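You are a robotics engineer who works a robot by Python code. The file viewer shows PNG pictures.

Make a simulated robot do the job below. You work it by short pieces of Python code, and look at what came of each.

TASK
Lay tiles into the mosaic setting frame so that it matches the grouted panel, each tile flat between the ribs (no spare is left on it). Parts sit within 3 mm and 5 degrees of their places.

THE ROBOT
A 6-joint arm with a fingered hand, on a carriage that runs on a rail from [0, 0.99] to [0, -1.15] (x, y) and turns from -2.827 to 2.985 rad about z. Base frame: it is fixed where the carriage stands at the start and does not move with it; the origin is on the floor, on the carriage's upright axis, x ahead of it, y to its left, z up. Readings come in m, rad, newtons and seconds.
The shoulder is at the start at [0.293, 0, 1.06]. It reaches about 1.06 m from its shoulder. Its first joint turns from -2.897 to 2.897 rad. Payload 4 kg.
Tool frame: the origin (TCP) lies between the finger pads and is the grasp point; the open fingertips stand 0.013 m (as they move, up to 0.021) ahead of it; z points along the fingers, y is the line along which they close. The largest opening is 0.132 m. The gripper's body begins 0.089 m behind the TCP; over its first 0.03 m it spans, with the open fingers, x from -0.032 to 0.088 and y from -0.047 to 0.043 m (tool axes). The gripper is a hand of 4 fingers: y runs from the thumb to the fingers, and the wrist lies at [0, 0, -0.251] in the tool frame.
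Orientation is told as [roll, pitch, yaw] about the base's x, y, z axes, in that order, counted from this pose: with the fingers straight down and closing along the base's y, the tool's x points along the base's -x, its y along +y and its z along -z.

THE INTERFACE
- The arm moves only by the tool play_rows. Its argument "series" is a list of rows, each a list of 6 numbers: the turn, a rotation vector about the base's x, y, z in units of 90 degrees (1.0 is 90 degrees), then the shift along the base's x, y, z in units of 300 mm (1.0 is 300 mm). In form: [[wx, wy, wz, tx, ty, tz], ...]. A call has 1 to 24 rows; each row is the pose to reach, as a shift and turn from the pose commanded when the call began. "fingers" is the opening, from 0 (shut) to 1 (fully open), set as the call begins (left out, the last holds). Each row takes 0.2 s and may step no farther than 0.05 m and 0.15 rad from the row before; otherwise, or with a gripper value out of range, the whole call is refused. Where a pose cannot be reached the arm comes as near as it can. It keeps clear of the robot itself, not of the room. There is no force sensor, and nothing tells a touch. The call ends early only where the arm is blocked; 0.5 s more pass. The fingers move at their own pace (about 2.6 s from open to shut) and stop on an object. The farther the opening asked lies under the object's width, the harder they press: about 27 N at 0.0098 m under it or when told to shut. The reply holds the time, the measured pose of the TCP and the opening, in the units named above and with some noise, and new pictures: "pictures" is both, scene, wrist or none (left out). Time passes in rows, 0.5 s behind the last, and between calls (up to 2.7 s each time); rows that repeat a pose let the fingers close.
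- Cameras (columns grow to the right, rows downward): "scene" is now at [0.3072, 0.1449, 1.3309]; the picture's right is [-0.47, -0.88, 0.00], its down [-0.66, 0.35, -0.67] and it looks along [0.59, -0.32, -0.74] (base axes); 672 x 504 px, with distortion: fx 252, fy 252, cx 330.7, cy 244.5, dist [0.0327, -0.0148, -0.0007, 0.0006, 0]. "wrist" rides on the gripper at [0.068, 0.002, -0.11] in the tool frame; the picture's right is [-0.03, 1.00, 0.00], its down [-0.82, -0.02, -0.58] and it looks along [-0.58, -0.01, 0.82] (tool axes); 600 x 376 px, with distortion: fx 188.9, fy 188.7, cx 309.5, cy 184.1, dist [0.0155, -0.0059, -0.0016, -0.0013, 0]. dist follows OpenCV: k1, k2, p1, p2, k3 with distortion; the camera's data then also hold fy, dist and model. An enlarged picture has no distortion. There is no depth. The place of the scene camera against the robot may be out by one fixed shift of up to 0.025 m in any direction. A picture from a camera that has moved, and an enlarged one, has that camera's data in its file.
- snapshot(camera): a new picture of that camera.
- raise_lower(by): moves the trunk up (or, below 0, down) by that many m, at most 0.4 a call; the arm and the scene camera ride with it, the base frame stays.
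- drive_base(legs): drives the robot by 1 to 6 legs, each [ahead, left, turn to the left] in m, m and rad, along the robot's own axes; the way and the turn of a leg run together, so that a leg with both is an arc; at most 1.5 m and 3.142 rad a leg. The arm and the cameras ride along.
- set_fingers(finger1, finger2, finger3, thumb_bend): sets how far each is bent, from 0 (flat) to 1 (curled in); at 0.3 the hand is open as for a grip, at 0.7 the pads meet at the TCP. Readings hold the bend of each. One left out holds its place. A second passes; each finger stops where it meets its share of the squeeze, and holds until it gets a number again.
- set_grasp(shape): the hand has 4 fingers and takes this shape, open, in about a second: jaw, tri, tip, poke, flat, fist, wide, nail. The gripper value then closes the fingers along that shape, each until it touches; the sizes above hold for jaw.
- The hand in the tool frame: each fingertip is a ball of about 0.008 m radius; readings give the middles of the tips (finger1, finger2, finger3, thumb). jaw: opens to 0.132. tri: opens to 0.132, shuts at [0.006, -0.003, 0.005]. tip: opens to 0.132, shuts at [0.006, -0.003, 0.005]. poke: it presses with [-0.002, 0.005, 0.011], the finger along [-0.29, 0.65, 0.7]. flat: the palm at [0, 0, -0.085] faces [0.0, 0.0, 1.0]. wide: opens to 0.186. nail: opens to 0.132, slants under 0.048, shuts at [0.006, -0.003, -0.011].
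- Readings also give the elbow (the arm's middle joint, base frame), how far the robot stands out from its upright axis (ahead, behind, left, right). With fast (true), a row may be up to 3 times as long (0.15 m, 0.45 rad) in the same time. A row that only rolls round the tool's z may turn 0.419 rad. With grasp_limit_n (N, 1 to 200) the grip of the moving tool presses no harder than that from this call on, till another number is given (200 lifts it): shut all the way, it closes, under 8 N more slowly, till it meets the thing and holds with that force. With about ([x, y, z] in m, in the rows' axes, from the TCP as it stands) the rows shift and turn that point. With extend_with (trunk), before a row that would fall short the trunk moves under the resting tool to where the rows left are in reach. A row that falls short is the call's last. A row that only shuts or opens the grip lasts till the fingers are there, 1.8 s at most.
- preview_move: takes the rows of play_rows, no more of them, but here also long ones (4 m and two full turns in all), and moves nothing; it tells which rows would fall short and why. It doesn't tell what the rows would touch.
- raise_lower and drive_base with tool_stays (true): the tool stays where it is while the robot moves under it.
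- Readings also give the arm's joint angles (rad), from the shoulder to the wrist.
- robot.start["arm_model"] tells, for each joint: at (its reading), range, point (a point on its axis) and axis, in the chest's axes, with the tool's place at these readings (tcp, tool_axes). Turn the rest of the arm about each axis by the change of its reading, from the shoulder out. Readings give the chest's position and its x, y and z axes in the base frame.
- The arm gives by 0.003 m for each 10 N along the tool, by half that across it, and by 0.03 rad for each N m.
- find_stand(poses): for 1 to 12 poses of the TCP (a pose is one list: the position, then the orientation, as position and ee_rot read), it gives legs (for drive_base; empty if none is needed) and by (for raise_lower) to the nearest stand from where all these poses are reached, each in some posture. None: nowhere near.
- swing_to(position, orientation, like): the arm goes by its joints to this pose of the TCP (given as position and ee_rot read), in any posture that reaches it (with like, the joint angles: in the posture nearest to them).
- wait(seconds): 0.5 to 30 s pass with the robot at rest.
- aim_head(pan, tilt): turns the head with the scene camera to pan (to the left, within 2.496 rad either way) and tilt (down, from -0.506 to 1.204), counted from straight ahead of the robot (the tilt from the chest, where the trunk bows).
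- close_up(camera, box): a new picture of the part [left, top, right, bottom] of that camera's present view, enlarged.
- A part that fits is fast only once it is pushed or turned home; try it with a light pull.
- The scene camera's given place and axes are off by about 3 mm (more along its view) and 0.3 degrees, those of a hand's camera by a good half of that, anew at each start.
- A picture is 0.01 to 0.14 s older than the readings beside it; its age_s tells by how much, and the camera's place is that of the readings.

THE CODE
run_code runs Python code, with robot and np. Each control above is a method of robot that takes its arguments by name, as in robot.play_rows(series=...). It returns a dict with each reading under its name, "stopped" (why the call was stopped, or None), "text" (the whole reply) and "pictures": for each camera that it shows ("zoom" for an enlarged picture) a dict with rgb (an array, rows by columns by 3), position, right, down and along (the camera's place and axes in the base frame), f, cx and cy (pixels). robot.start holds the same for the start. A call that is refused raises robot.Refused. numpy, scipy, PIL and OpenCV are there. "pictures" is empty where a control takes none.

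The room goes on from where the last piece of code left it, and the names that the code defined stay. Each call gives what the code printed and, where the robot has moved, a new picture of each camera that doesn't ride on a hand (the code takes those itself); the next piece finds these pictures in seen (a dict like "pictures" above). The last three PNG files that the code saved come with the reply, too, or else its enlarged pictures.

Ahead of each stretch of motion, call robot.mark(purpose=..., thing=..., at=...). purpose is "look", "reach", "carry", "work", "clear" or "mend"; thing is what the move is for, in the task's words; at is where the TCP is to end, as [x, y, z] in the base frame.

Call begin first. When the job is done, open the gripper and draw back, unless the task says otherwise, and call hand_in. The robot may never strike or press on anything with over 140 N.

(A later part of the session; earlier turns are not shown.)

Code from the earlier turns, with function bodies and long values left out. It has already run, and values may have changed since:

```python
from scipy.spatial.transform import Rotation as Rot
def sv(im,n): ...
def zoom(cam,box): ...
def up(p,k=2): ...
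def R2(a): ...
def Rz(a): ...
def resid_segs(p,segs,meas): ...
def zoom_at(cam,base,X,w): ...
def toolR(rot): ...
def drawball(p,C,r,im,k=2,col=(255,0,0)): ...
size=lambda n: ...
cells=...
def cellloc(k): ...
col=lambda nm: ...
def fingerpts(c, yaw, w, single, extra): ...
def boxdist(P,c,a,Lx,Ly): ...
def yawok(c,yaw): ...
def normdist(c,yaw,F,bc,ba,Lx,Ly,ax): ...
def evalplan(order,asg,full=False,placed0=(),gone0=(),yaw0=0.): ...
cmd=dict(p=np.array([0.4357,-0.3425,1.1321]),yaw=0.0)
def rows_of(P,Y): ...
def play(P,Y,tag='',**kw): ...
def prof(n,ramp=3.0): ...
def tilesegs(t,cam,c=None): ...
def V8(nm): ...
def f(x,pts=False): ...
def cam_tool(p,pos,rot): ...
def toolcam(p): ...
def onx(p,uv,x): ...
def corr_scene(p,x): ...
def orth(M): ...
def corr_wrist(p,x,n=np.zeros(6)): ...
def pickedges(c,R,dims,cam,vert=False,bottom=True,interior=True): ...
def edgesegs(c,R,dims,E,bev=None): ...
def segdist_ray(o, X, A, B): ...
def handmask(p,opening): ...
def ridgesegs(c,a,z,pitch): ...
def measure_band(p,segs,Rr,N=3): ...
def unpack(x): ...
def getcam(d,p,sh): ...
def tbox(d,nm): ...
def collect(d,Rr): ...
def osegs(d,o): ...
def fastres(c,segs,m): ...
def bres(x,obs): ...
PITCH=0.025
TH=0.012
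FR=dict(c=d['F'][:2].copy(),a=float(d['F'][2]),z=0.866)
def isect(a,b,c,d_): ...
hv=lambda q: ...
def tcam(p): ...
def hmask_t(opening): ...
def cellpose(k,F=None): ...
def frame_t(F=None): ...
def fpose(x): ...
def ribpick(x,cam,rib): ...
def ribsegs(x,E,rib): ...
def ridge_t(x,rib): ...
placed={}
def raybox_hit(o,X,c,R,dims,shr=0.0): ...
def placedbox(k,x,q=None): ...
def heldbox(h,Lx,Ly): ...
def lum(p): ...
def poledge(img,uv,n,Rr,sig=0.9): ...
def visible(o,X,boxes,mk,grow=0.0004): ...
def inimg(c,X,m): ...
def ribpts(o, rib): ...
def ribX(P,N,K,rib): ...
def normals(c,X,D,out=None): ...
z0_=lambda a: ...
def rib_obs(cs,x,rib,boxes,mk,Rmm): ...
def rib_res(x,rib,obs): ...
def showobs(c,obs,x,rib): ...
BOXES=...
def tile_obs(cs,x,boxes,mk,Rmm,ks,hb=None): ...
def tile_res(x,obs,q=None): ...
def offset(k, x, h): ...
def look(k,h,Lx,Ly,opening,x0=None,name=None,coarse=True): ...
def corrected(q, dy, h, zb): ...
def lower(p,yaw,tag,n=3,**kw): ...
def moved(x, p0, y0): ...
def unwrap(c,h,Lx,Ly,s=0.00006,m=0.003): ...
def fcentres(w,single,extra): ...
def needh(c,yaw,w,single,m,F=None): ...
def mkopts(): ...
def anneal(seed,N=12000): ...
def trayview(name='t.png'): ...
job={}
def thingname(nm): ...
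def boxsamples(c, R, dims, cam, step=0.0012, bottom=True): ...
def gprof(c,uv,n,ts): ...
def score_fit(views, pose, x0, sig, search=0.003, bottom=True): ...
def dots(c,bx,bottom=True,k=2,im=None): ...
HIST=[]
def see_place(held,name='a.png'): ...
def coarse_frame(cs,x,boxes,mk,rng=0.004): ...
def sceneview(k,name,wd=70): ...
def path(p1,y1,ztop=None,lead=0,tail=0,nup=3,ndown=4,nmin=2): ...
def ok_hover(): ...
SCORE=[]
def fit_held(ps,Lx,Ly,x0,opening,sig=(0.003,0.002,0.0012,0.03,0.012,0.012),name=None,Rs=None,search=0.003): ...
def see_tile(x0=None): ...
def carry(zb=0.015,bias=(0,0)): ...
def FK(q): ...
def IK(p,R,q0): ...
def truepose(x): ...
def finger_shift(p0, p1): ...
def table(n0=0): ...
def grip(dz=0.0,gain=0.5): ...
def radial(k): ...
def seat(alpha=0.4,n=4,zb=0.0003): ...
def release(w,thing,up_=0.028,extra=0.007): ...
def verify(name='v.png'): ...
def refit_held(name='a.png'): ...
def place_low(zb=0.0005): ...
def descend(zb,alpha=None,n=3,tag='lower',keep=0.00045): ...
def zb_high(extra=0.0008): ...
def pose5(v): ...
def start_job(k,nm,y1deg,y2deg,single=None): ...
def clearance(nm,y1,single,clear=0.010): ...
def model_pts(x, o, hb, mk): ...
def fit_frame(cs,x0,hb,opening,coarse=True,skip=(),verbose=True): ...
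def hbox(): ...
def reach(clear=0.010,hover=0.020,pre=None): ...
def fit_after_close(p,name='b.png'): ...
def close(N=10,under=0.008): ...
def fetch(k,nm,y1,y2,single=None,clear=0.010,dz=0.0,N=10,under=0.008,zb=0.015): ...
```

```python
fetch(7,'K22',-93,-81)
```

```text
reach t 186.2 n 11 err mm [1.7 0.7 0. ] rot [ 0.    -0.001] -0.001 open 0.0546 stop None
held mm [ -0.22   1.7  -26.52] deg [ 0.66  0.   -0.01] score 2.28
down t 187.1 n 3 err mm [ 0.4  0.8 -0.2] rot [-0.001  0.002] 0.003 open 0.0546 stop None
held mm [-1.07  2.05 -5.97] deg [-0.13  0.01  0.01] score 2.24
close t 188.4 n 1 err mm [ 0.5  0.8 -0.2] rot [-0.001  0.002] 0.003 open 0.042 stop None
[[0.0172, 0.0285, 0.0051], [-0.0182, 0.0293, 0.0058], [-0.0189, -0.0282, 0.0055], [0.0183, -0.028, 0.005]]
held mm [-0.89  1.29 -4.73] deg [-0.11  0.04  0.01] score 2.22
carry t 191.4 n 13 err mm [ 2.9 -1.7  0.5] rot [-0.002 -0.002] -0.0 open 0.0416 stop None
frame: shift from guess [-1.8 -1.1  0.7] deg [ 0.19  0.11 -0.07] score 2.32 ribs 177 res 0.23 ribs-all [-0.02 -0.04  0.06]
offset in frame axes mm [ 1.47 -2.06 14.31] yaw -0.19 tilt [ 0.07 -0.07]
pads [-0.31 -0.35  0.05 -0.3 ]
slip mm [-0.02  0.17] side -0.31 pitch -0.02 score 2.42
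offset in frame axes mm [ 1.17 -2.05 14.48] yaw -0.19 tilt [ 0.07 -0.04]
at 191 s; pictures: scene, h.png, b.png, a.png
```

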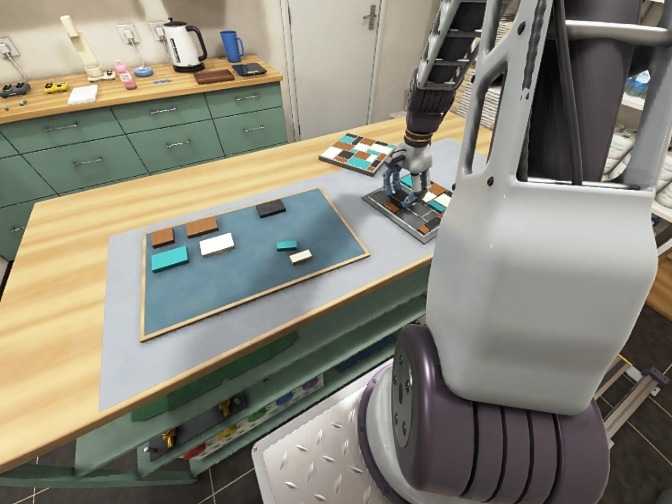

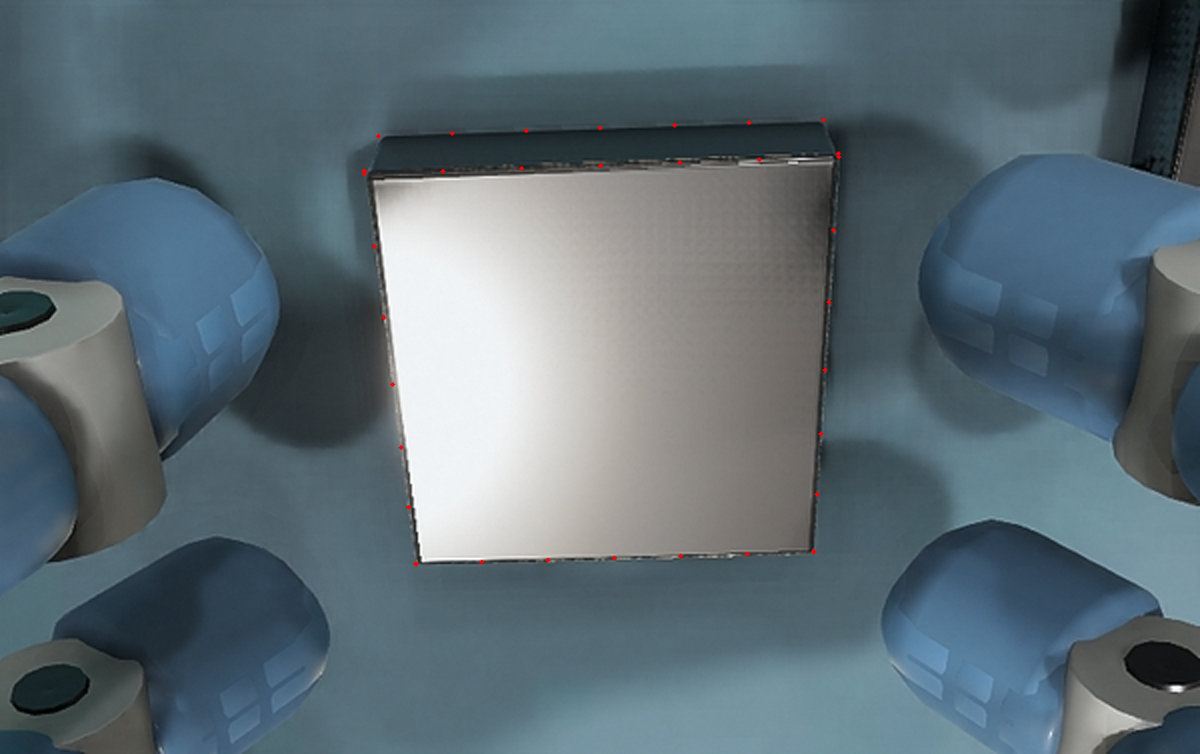

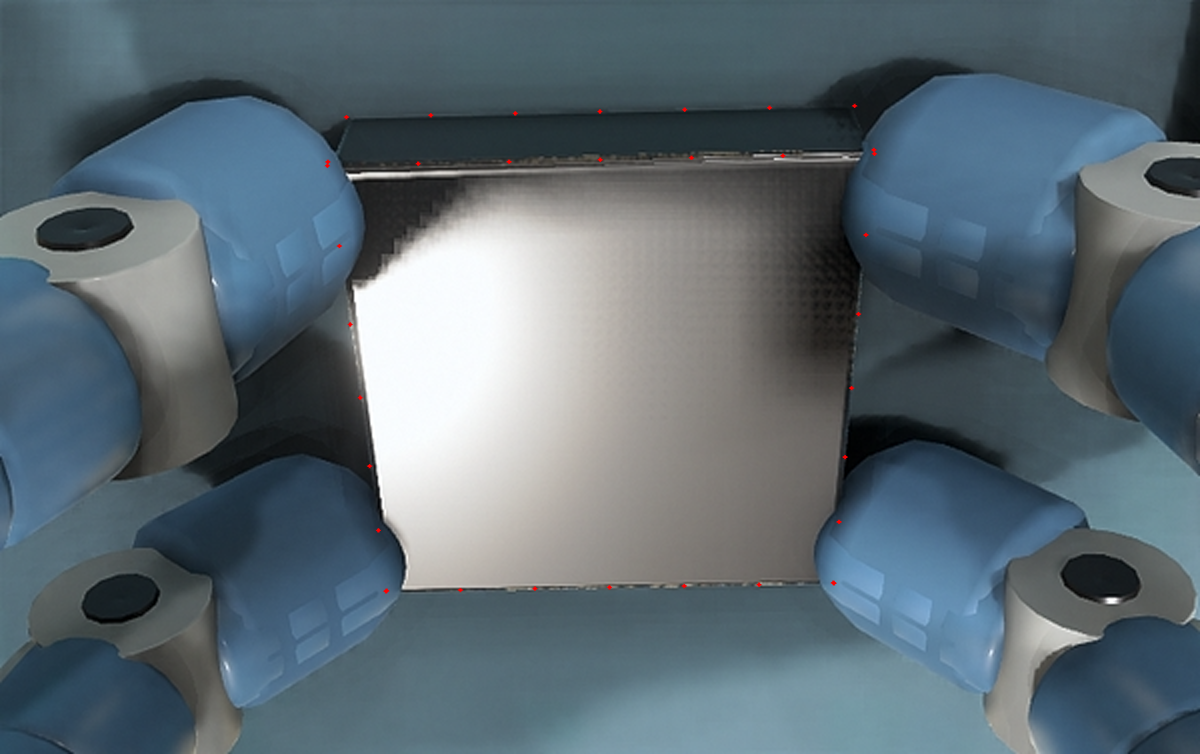

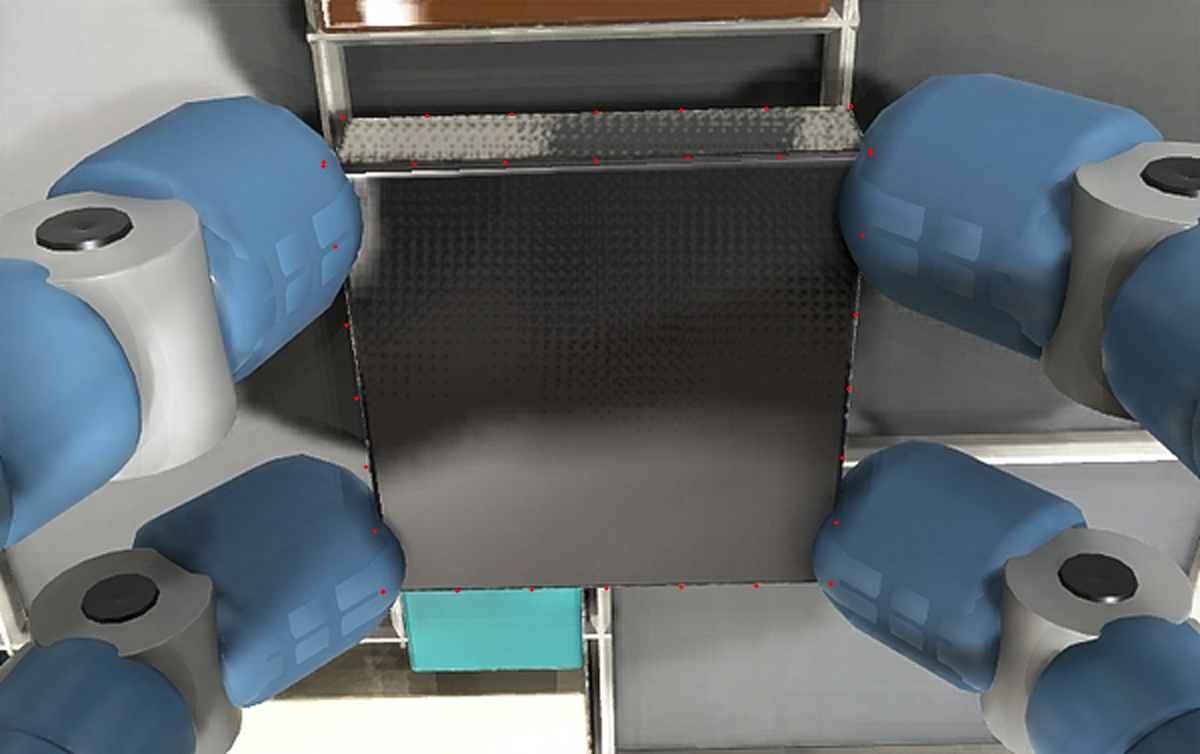

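```python
job['h'][1]+=0.0002;job['off']=offset(job['k'],job['x'],job['h']);place_low(0.0003)
```

```text
offset in frame axes mm [ 1.37 -2.05 14.48] yaw -0.19 tilt [ 0.07 -0.04]
step mm [-1.26  1.14 -9.14] 0.0
lower t 192.5 n 3 err mm [ 0.9 -1.2  0.2] rot [-0.002 -0.002] -0.0 open 0.0416 stop None
frame: shift from guess [0.9 2.5 0.1] deg [-0.02  0.02  0.02] score 2.34 ribs 178 res 0.29 ribs-all [-0.03 -0.09  0.08]
offset in frame axes mm [-2.23  0.22  5.23] yaw -0.17 tilt [ 0.09 -0.03]
still off
at 192 s; pictures: scene, a.png
```

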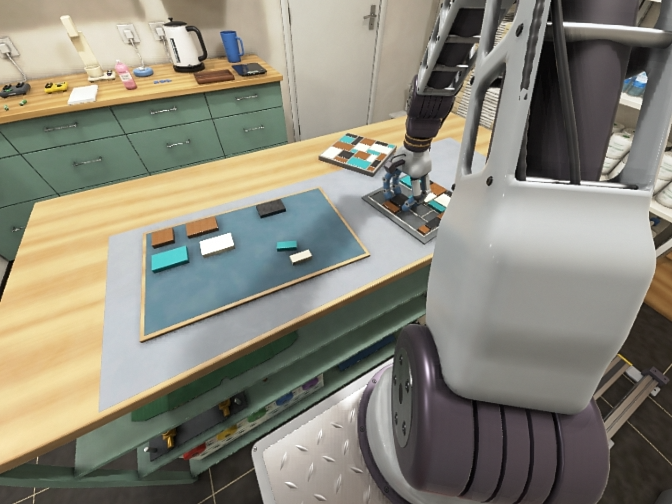

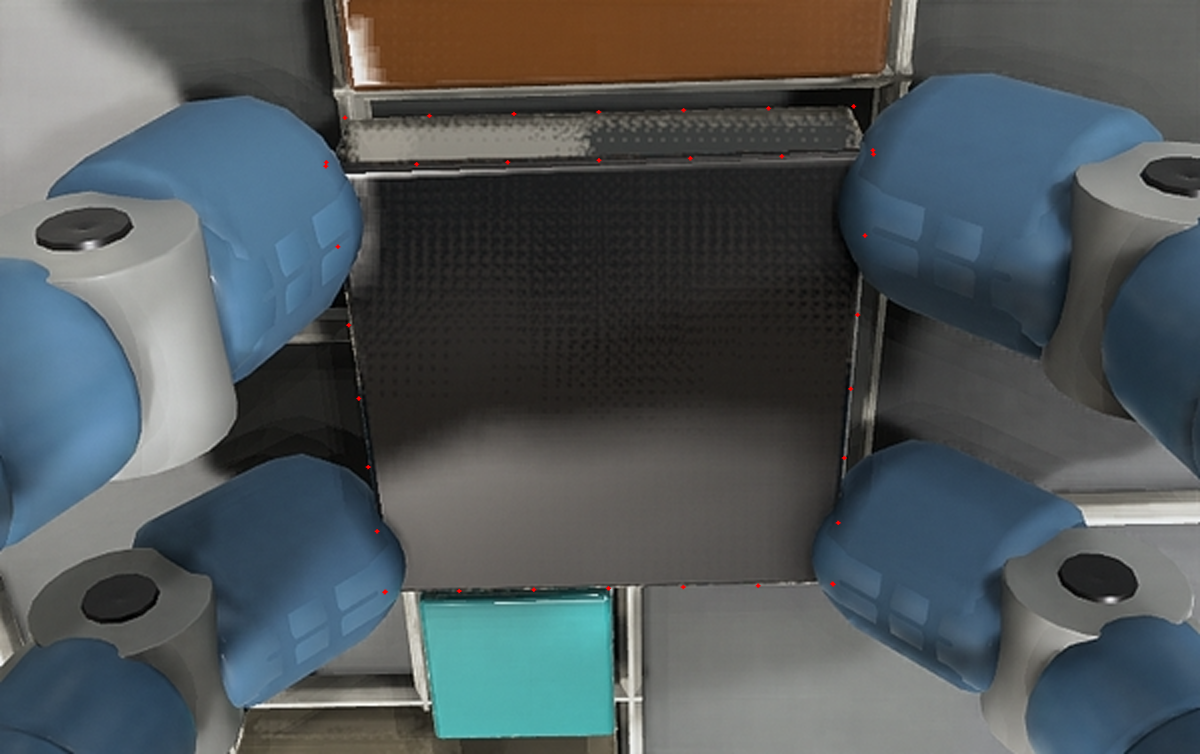

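```python
table(len(HIST)-2)
q=job['off'][0];p=cmd['p']+np.r_[R2(FR['a'])@(-0.55*q[:2]),-0.0003]
lower(p,cmd['yaw'],'trim',n=2);see_place(False)
if np.abs(job['off'][0][:2]).max()<0.0013: seat(n=2)
```

```text
7 carry err rtz [ 2.3 -0.4 -0.7] 
7 lower err rtz [-0.1 -1.5 -0.8] dcmd rtz [-1.7  0.2 -9.1] derr rtz [-2.5 -1.1 -0.1] dq [ -0.3  12.   10.4  -0.  -22.4   0.3] dqerr [ 1.9 -4.1  8.1 -0.7 -4.  -1.6]
trim t 193.0 n 2 err mm [-0.8 -0.2  0.6] rot [-0.002 -0.002] -0.002 open 0.0416 stop None
frame: shift from guess [0.7 0.2 0.1] deg [0.01 0.   0.01] score 2.38 ribs 175 res 0.27 ribs-all [-0.04 -0.07  0.1 ]
offset in frame axes mm [-1.17  0.76  4.8 ] yaw -0.18 tilt [ 0.09 -0.01]
step mm [ 0.68 -1.22 -4.86] 0.0
seat t 193.7 n 2 err mm [0.4 0.9 0.3] rot [ 0.    -0.003] 0.003 open 0.0416 stop None
frame: shift from guess [-0.  -0.9 -0.4] deg [-0.06 -0.01  0.  ] score 2.35 ribs 174 res 0.26 ribs-all [-0.04 -0.08  0.1 ]
offset in frame axes mm [ 0.18 -0.56  0.3 ] yaw -0.13 tilt [ 0.08 -0.01]
release t 195.8 n 4 err mm [ 2.3 -0.6  0.7] rot [-0.002 -0.001] -0.001 open 0.0539 stop None
frame: shift from guess [-0.8 -0.5 -0.1] deg [0.08 0.02 0.04] score 2.35 ribs 224 res 0.18 ribs-all [-0.02 -0.05  0.  ]
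cell 7 tile at mm [-0.29 -0.5 ] deg -0.09 score 1.99
at 196 s; pictures: scene, a.png, v.png, s.png
```

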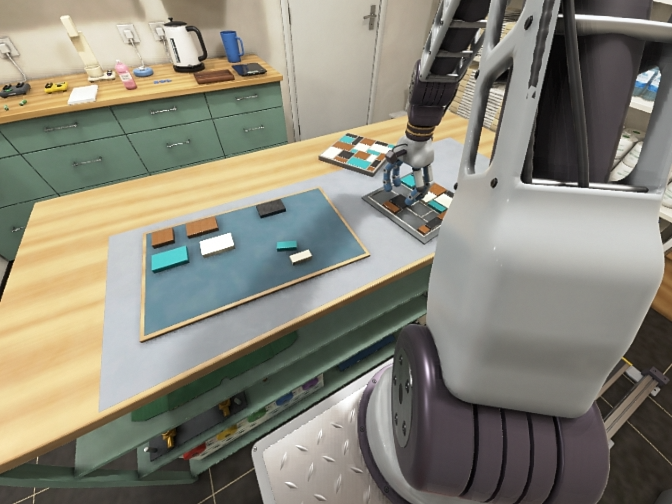

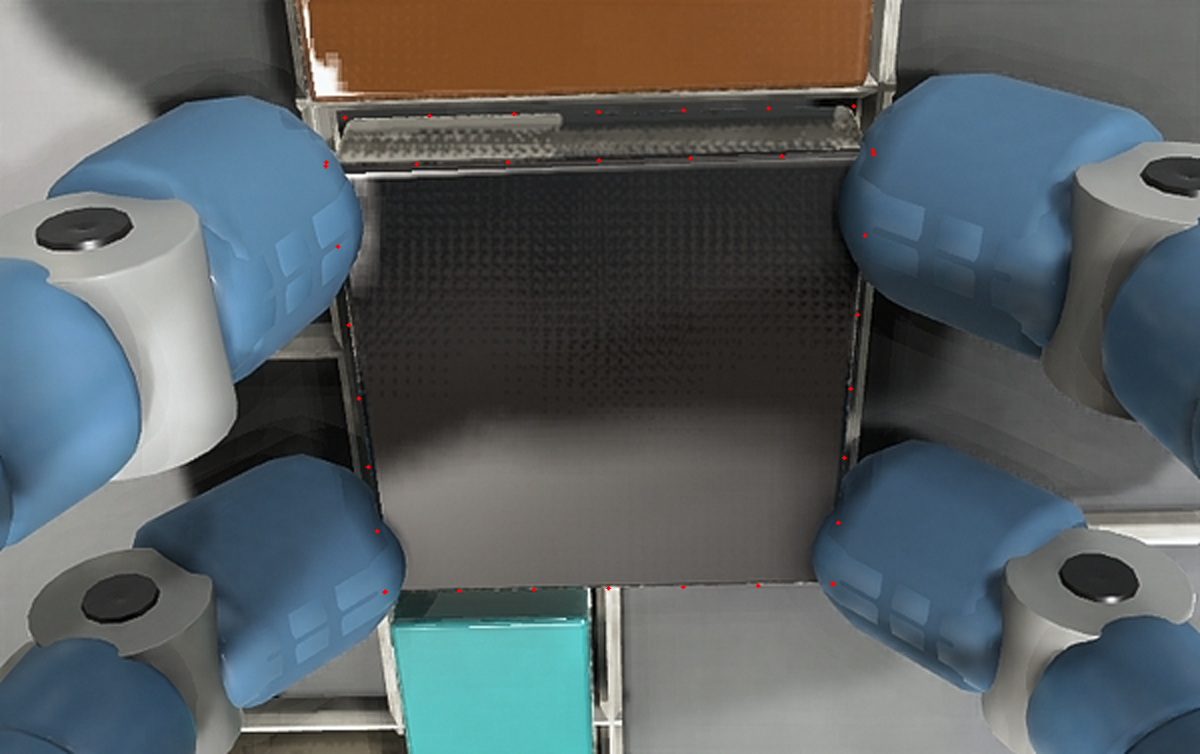

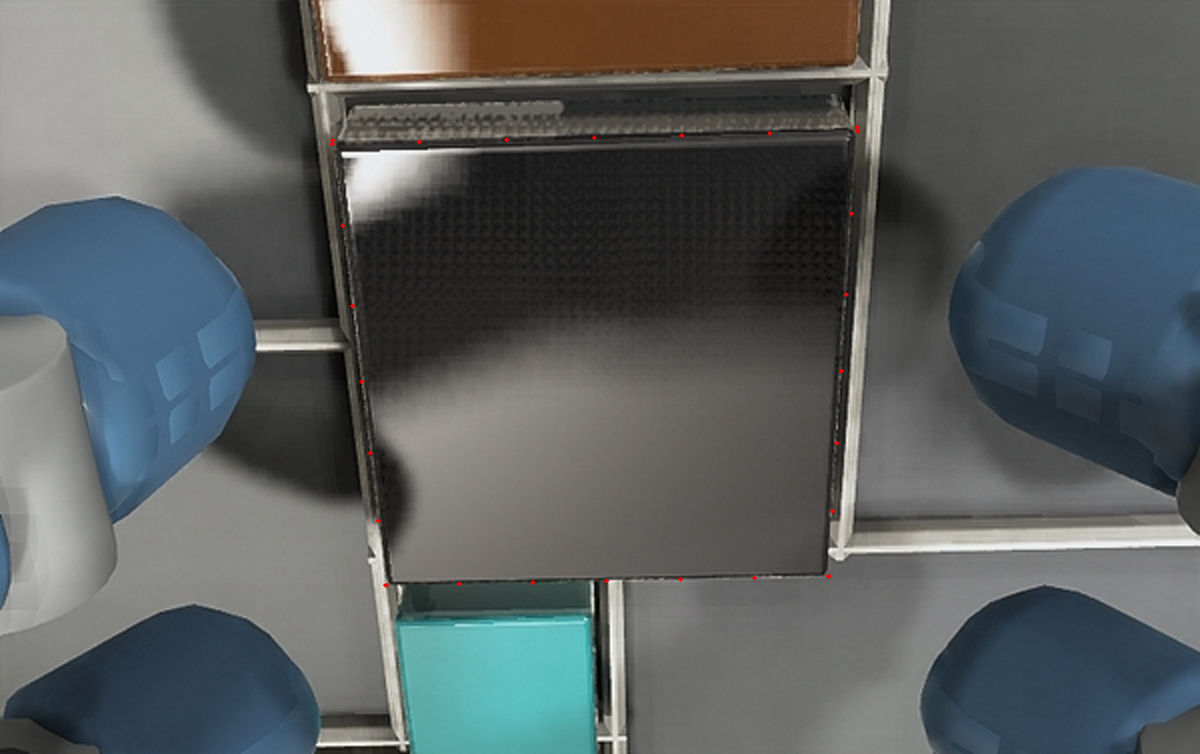

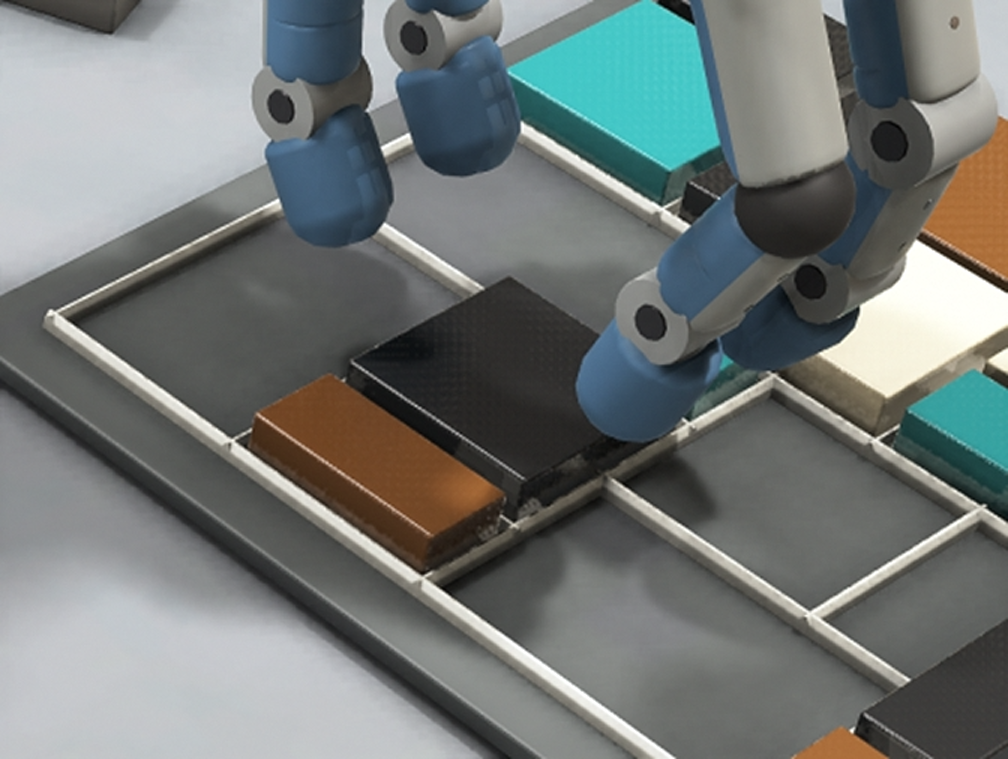

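```python
def descend(zb,alpha=None,n=3,tag='lower',keep=0.00045):
    q,dy,tilt=job['off'];pt,Rt=truepose(job['x']);a=np.arctan2(cmd['p'][1],cmd['p'][0]-0.292);e=Rz(-a)@(pt-cmd['p']);first=HIST[-1][1]=='carry'
    de=np.array([-0.0002-(0.35 if first else 0.1)*e[0],-(0.75 if first else 0.5)*e[1],0.85*(-0.0005-e[2])]);qr=Rz(FR['a']-a)@q+de;qr[:2]*=0.85;qe=Rz(a-FR['a'])@qr
    ey=(np.arctan2(Rt[1,0],Rt[0,0])-cmd['yaw']+np.pi)%(2*np.pi)-np.pi;dye=dy-0.5*ey
    if abs(dy)<0.006: dye=0
    if np.abs(q[:2]).max()<keep: qe[:2]=0
    p,yaw=corrected(qe,dye,job['h'],zb);print('step mm',((p-cmd['p'])*1000).round(2),np.degrees(yaw-cmd['yaw']).round(2))
    return lower(p,yaw,tag,n=n)
fetch(11,'T23',-93,-171,dz=-0.0005,N=12)
```

```text
reach t 199.5 n 16 err mm [1.6 0.9 0.7] rot [-0.003 -0.001] 0.001 open 0.0562 stop None
held mm [ -0.68   0.71 -25.79] deg [-0.18  0.01 -0.01] score 2.32
down t 200.5 n 3 err mm [ 0.7  1.  -0.1] rot [-0.003 -0.001] 0.003 open 0.0562 stop None
held mm [-0.64  1.42 -4.49] deg [-0.17  0.01 -0.01] score 2.13
close t 201.7 n 1 err mm [ 0.6  0.9 -0.5] rot [-0.003 -0.001] 0.003 open 0.0422 stop None
[[0.0174, 0.0283, 0.0053], [-0.0181, 0.0278, 0.0056], [-0.018, -0.0279, 0.0055], [0.0187, -0.0281, 0.0047]]
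held mm [-0.65  0.93 -3.58] deg [0.06 0.06 0.03] score 2.11
carry t 206.0 n 19 err mm [ 2.1 -1.6 -1.1] rot [ 0.001 -0.003] 0.006 open 0.0422 stop None
frame: shift from guess [0.6 0.7 1.3] deg [-0.18 -0.03  0.11] score 2.17 ribs 75 res 0.11 ribs-all [ 0.01 -0.    0.09]
offset in frame axes mm [ 0.49  0.45 13.7 ] yaw 0.18 tilt [0.08 0.09]
pads [0.22 0.06 1.08 0.  ]
slip mm [-0.02  0.03] side 0.14 pitch 0.03 score 2.31
offset in frame axes mm [ 0.52  0.31 13.73] yaw 0.18 tilt [0.08 0.09]
at 206 s; pictures: scene, h.png, b.png, a.png
```

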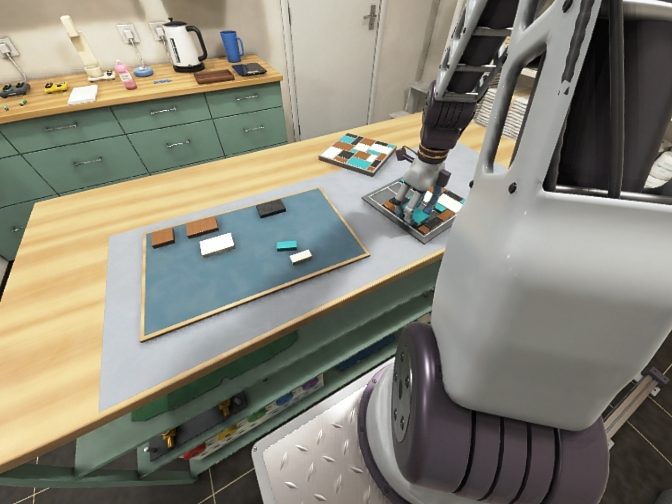

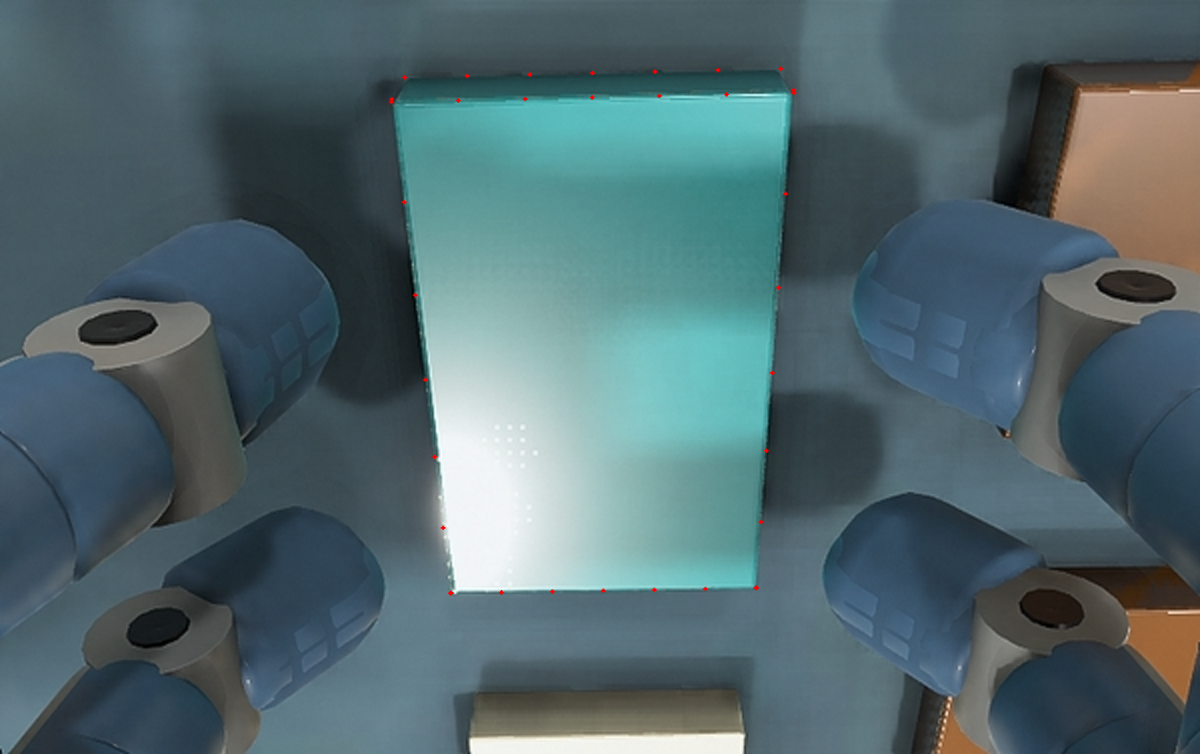

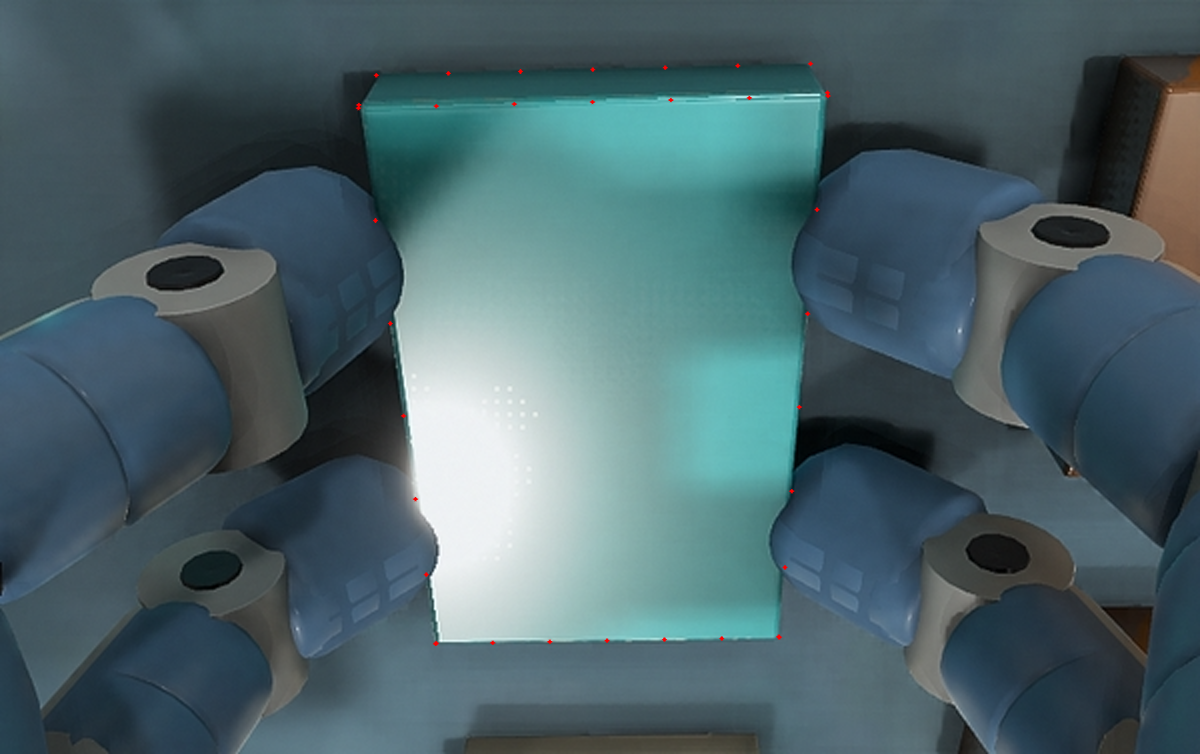

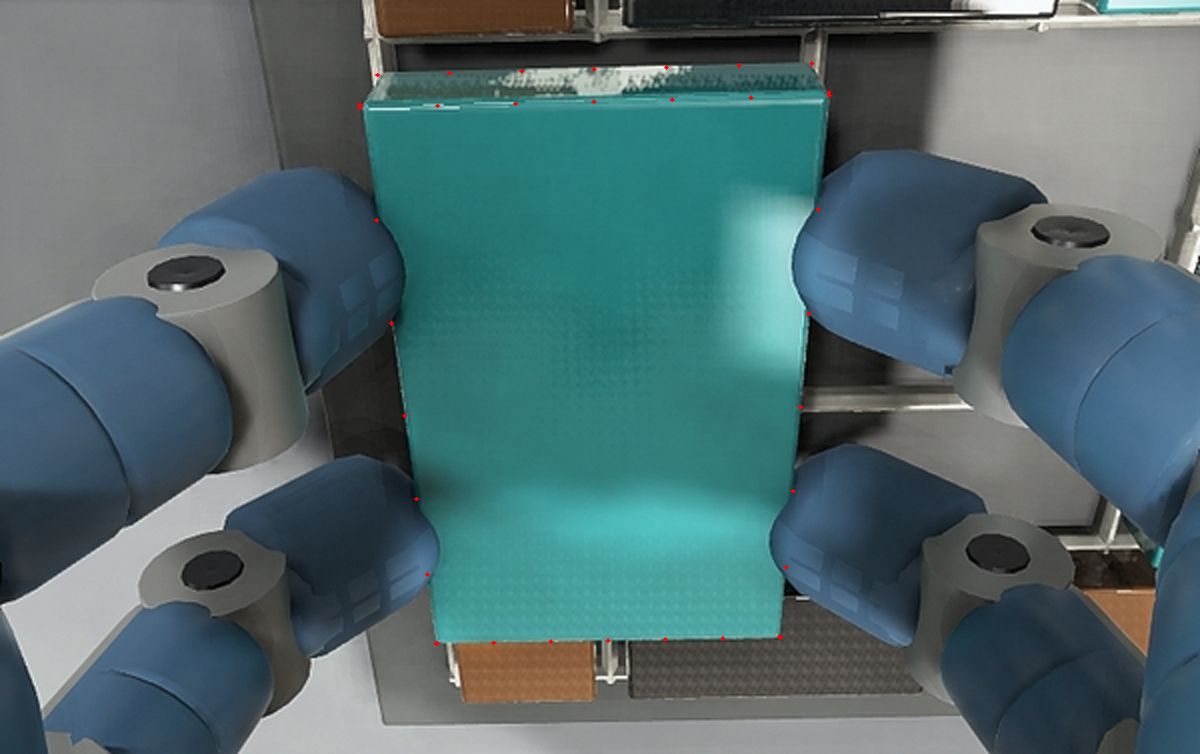

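```python
def seat(alpha=0.4,n=4,zb=0.0003,keep=0.00045):
    r=descend(zb,alpha,n=n,tag='seat',keep=keep);see_place(False);q,dy,_=job['off']
    if abs(q[:2]).max()<0.0012 and q[2]<zb+0.0016:
        release(job['w'],job['thing']);verify();return True
    print('NOT released');return False
seat(zb=0.0007,keep=0.0006)
```

```text
step mm [  0.     0.   -13.71] 0.0
seat t 207.2 n 4 err mm [ 0.5 -1.1  1.5] rot [ 0.002 -0.004] 0.005 open 0.0422 stop None
frame: shift from guess [-1.1 -0.8 -1.6] deg [ 0.   -0.02  0.14] score 2.17 ribs 83 res 0.15 ribs-all [-0.01 -0.01  0.15]
offset in frame axes mm [-0.65 -0.51  1.67] yaw 0.18 tilt [0.22 0.11]
release t 209.3 n 4 err mm [ 0.8 -0.9 -0.5] rot [ 0.001 -0.001] 0.007 open 0.0528 stop None
frame: shift from guess [-0.1  0.1  1.5] deg [-0.02 -0.06 -0.04] score 2.13 ribs 128 res 0.13 ribs-all [ 0.04 -0.01  0.03]
cell 11 tile at mm [ 0.6  -0.11] deg -0.08 score 1.46
at 209 s; pictures: scene, a.png, v.png, s.png
```

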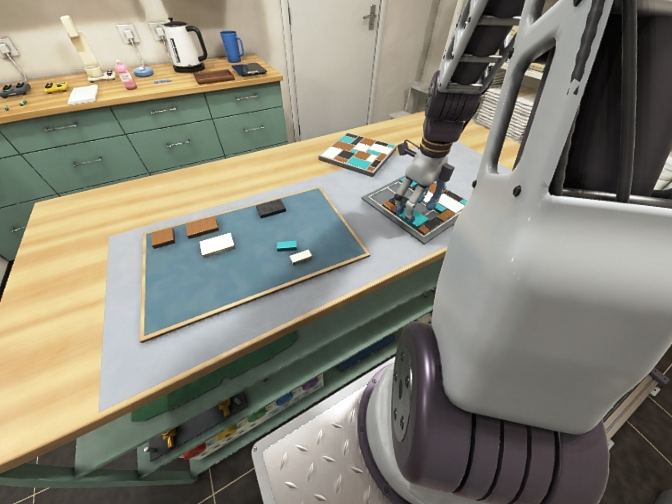

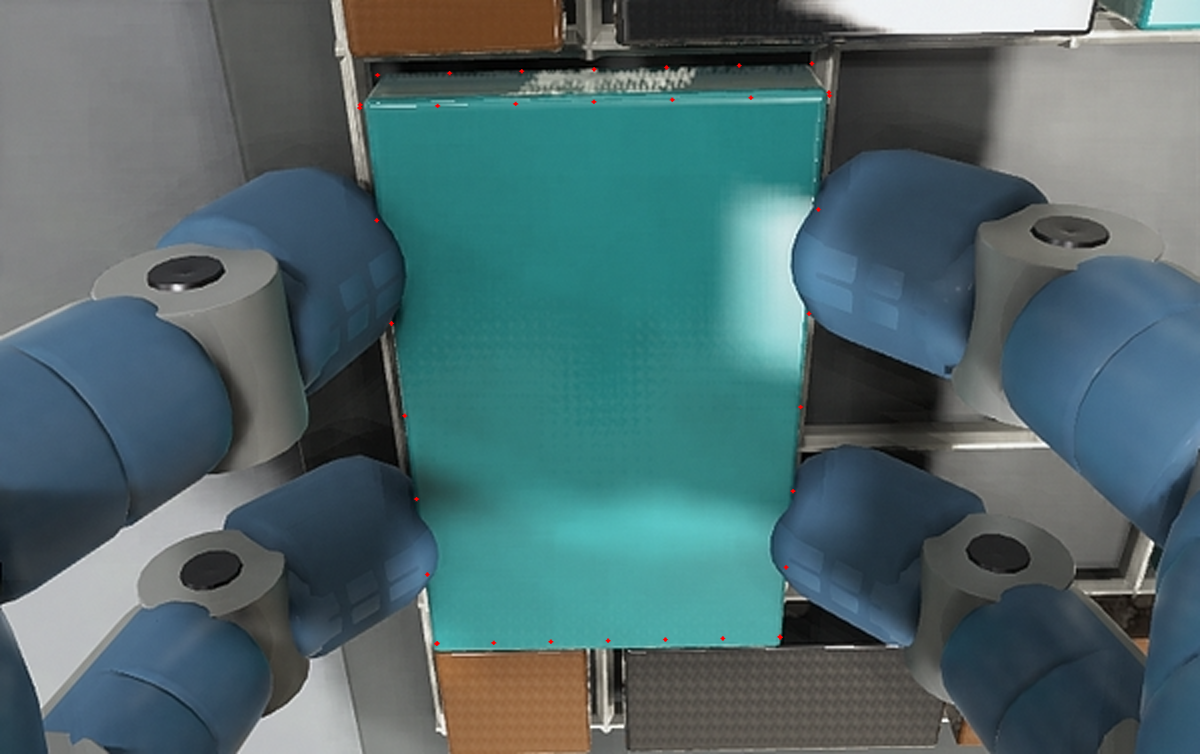

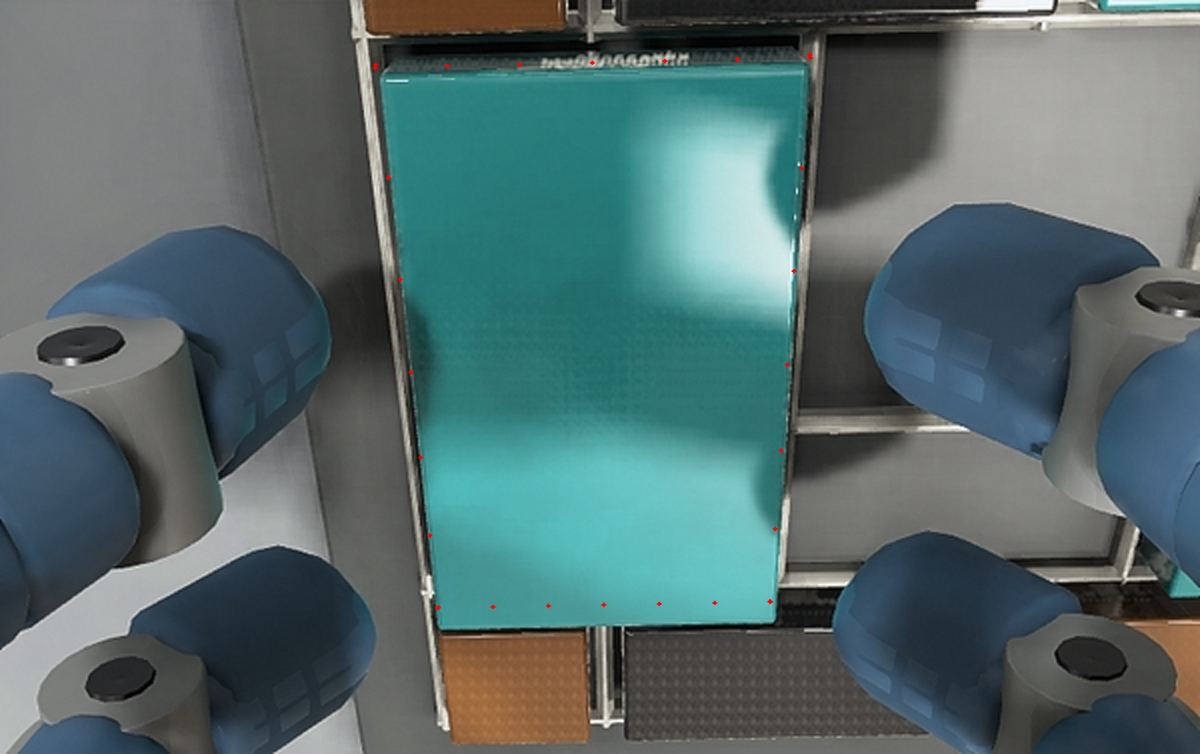

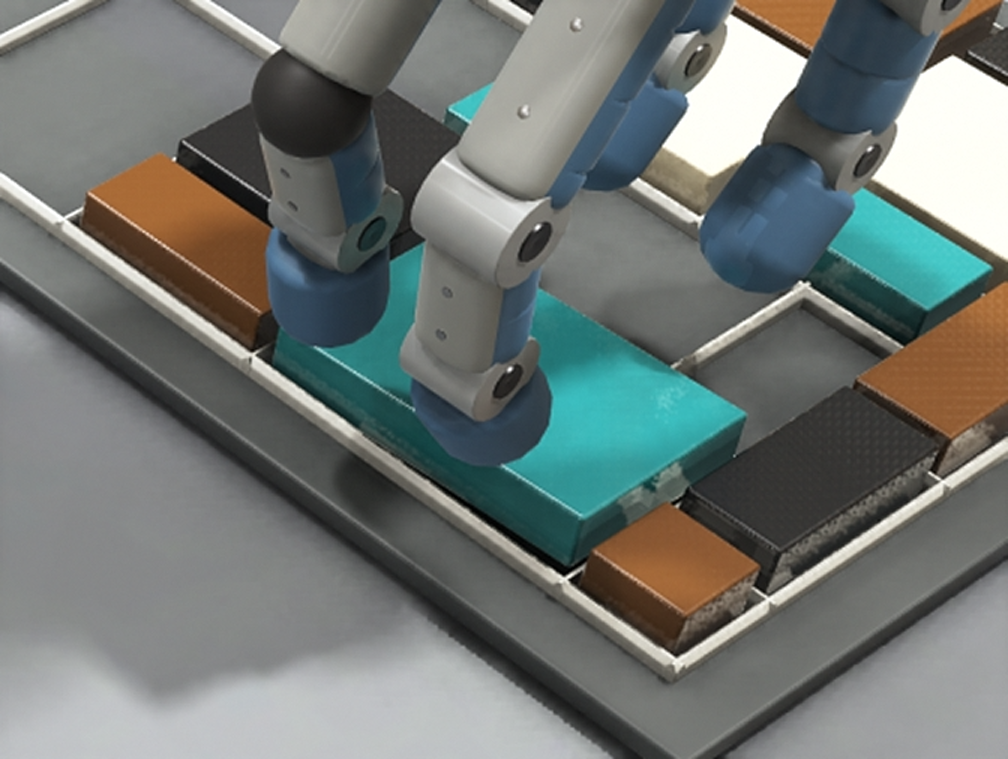

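```python
import inspect
print(cells)
w=robot.snapshot(camera='wrist')['pictures']['wrist'];sv(up(w,2),'w.png')
x=job['x'];bx=placedbox(11,x,np.zeros(3));hz=tcam(zoom_at('wrist',tcam(w),bx[0],200))
sv(dots(hz,bx,False),'v.png');sceneview(11,'s.png',60)
print(job['h'],job['w'],job['l'],job['x'],placed[11])
```

```text
{1: ('W', 0, 3, 0, 2), 2: ('Br', 3, 5, 0, 3), 3: ('T', 5, 7, 0, 2), 4: ('K', 7, 8, 0, 2), 5: ('K', 5, 8, 2, 3), 6: ('Br', 0, 1, 2, 4), 7: ('K', 1, 3, 2, 4), 8: ('T', 3, 4, 3, 4), 9: ('W', 4, 6, 3, 5), 10: ('Br', 6, 8, 3, 5), 11: ('T', 0, 2, 4, 7), 12: ('Br', 2, 4, 4, 6), 13: ('W', 2, 4, 6, 7), 14: ('T', 4, 5, 5, 7), 15: ('W', 5, 7, 5, 8), 16: ('K', 7, 8, 5, 7), 17: ('T', 7, 8, 7, 8), 18: ('Br', 0, 1, 7, 8), 19: ('K', 1, 3, 7, 8), 20: ('Br', 3, 5, 7, 8)}
[-0.00067343  0.00107244 -0.00355083  0.00099621  0.00103353  0.0005584 ] 0.046 0.07100000000000001 [-0.03873213  0.07571481 -0.04362875  3.13904135 -0.00200103  0.00370754] [ 0.00060034 -0.00011339 -0.00140056]
at 209 s; pictures: w.png, v.png, s.png
```

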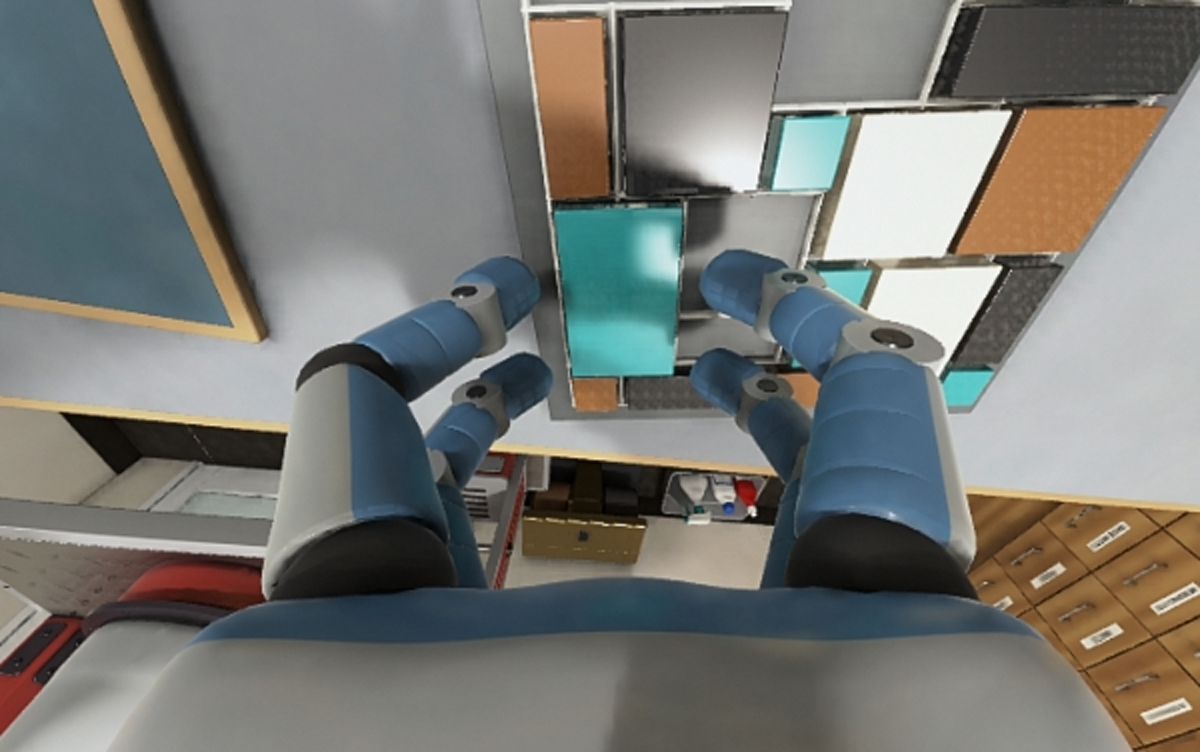

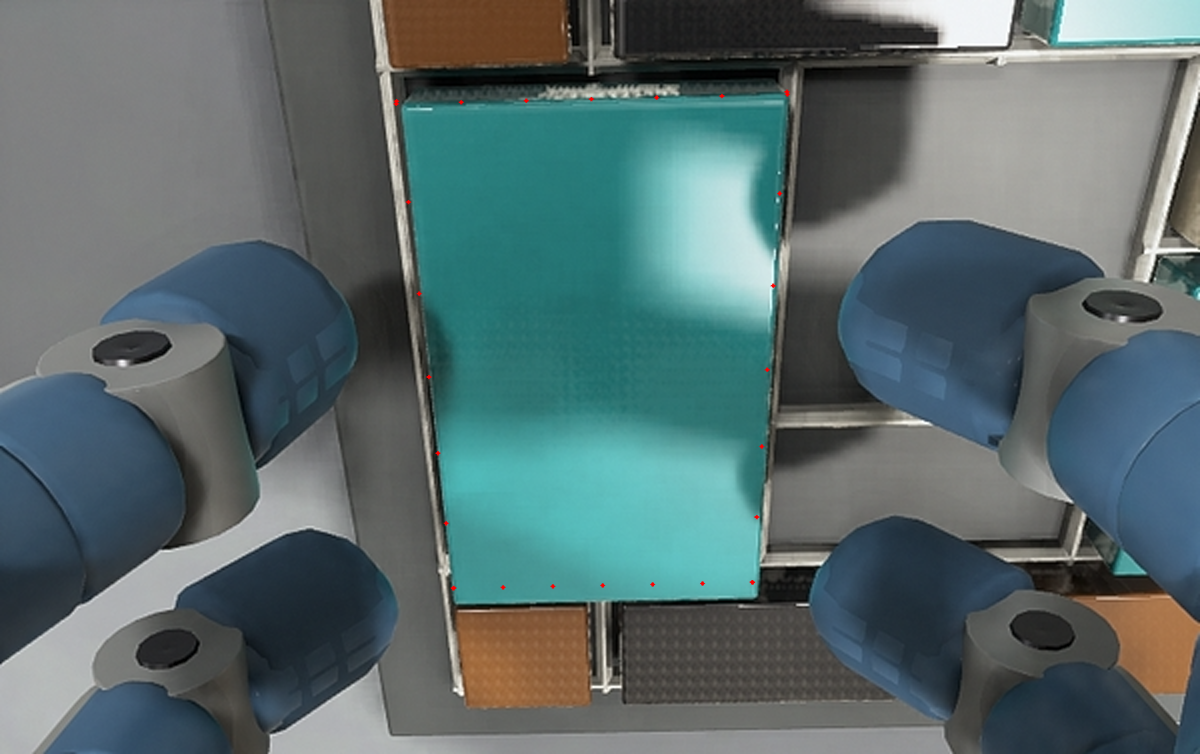

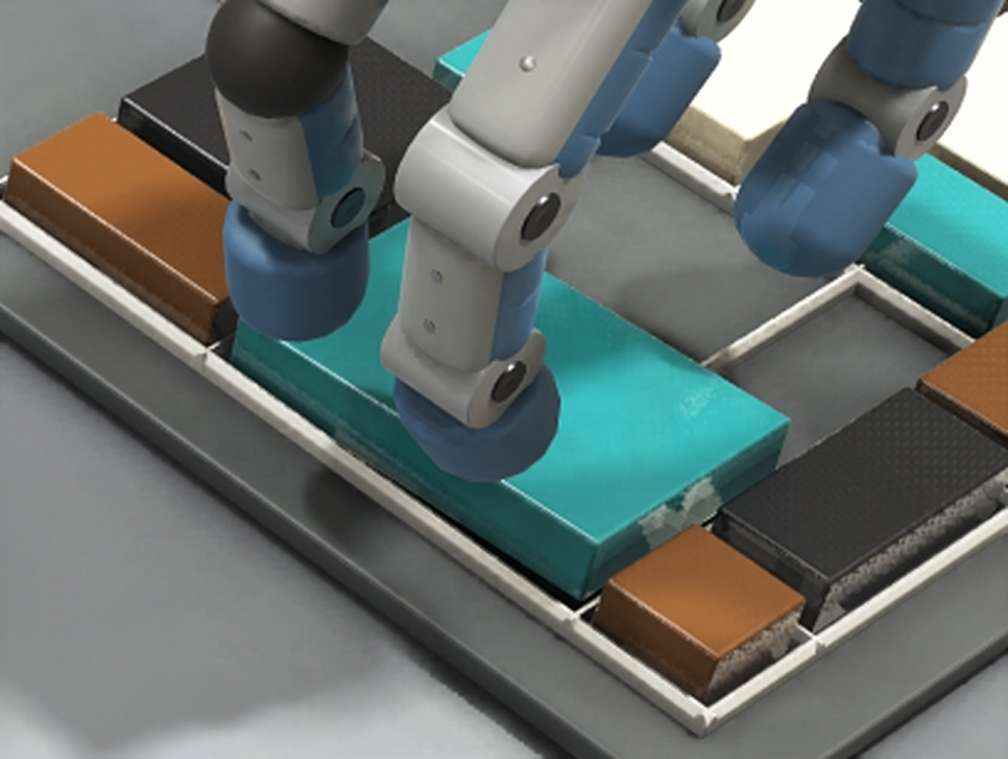

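```python
op=0.053
pk=placed.pop(11)
cs=[tcam(zoom('wrist',b_)) for b_ in BOXES]
def tb(v,x):
    c,R=fpose(x);g,nx,ny=cellloc(11);Rt=Rot.from_euler('xyz',[v[4],v[3],v[2]]).as_matrix()
    lift=abs(np.sin(v[3]))*size(nx)/2+abs(np.sin(v[4]))*size(ny)/2
    bc=np.r_[g*PITCH+v[:2],lift]
    return c+R@(bc+Rt[:,2]*TH),R@Rt,(size(nx),size(ny),TH)
v=np.array([-0.001,0,0,0.053,0])
x,ro,_=fit_frame(cs,job['x'],[tb(v,job['x'])],op,True)
mk=hmask_t(op);oth=[placedbox(m,x) for m in placed]
hz=tcam(zoom_at('wrist',tcam(w),bx[0],170))
for p0 in (0.03,0.053):
    v0=np.array([-0.001,0,0,p0,0])
    v,s=score_fit([(hz,lambda X:visible(hz['position'],X,oth,mk))],lambda v:tb(v,x),v0,(0.002,0.002,0.03,0.03,0.01),0.0015,bottom=True)
    print((v[:2]*1000).round(2),np.degrees(v[2:]).round(2),'end up mm',(v[3]*71).round(2),s)
sv(dots(hz,tb(v,x)),'v.png')
print(x, tb(v,x))
z=zoom('wrist',[265,90,355,140]);sv(up(z,2),'a.png')
z=zoom('wrist',[270,160,350,210]);sv(up(z,2),'b.png')
```

```text
frame: shift from guess [-0.  0.  0.] deg [ 0.   -0.03 -0.01] score 2.25 ribs 128 res 0.14 ribs-all [ 0.04 -0.01  0.  ]
[-1.06 -0.36] [-0.01  3.26  0.07] end up mm 4.04 2.330339305142981
[-1.02 -0.33] [-0.03  3.23  0.15] end up mm 4.0 2.3386798023908115
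[-0.03873307  0.07571744 -0.04362232  3.13909218 -0.00247337  0.00357306] (array([-0.00102578,  0.00102199, -0.02953122]), array([[-0.99860463, -0.00311634, -0.05271707],
       [ 0.00284   , -0.99998184,  0.00531608],
       [-0.05273268,  0.00515895,  0.99859534]]), (0.07100000000000001, 0.046, 0.012))
at 209 s; pictures: v.png, a.png, b.png
```

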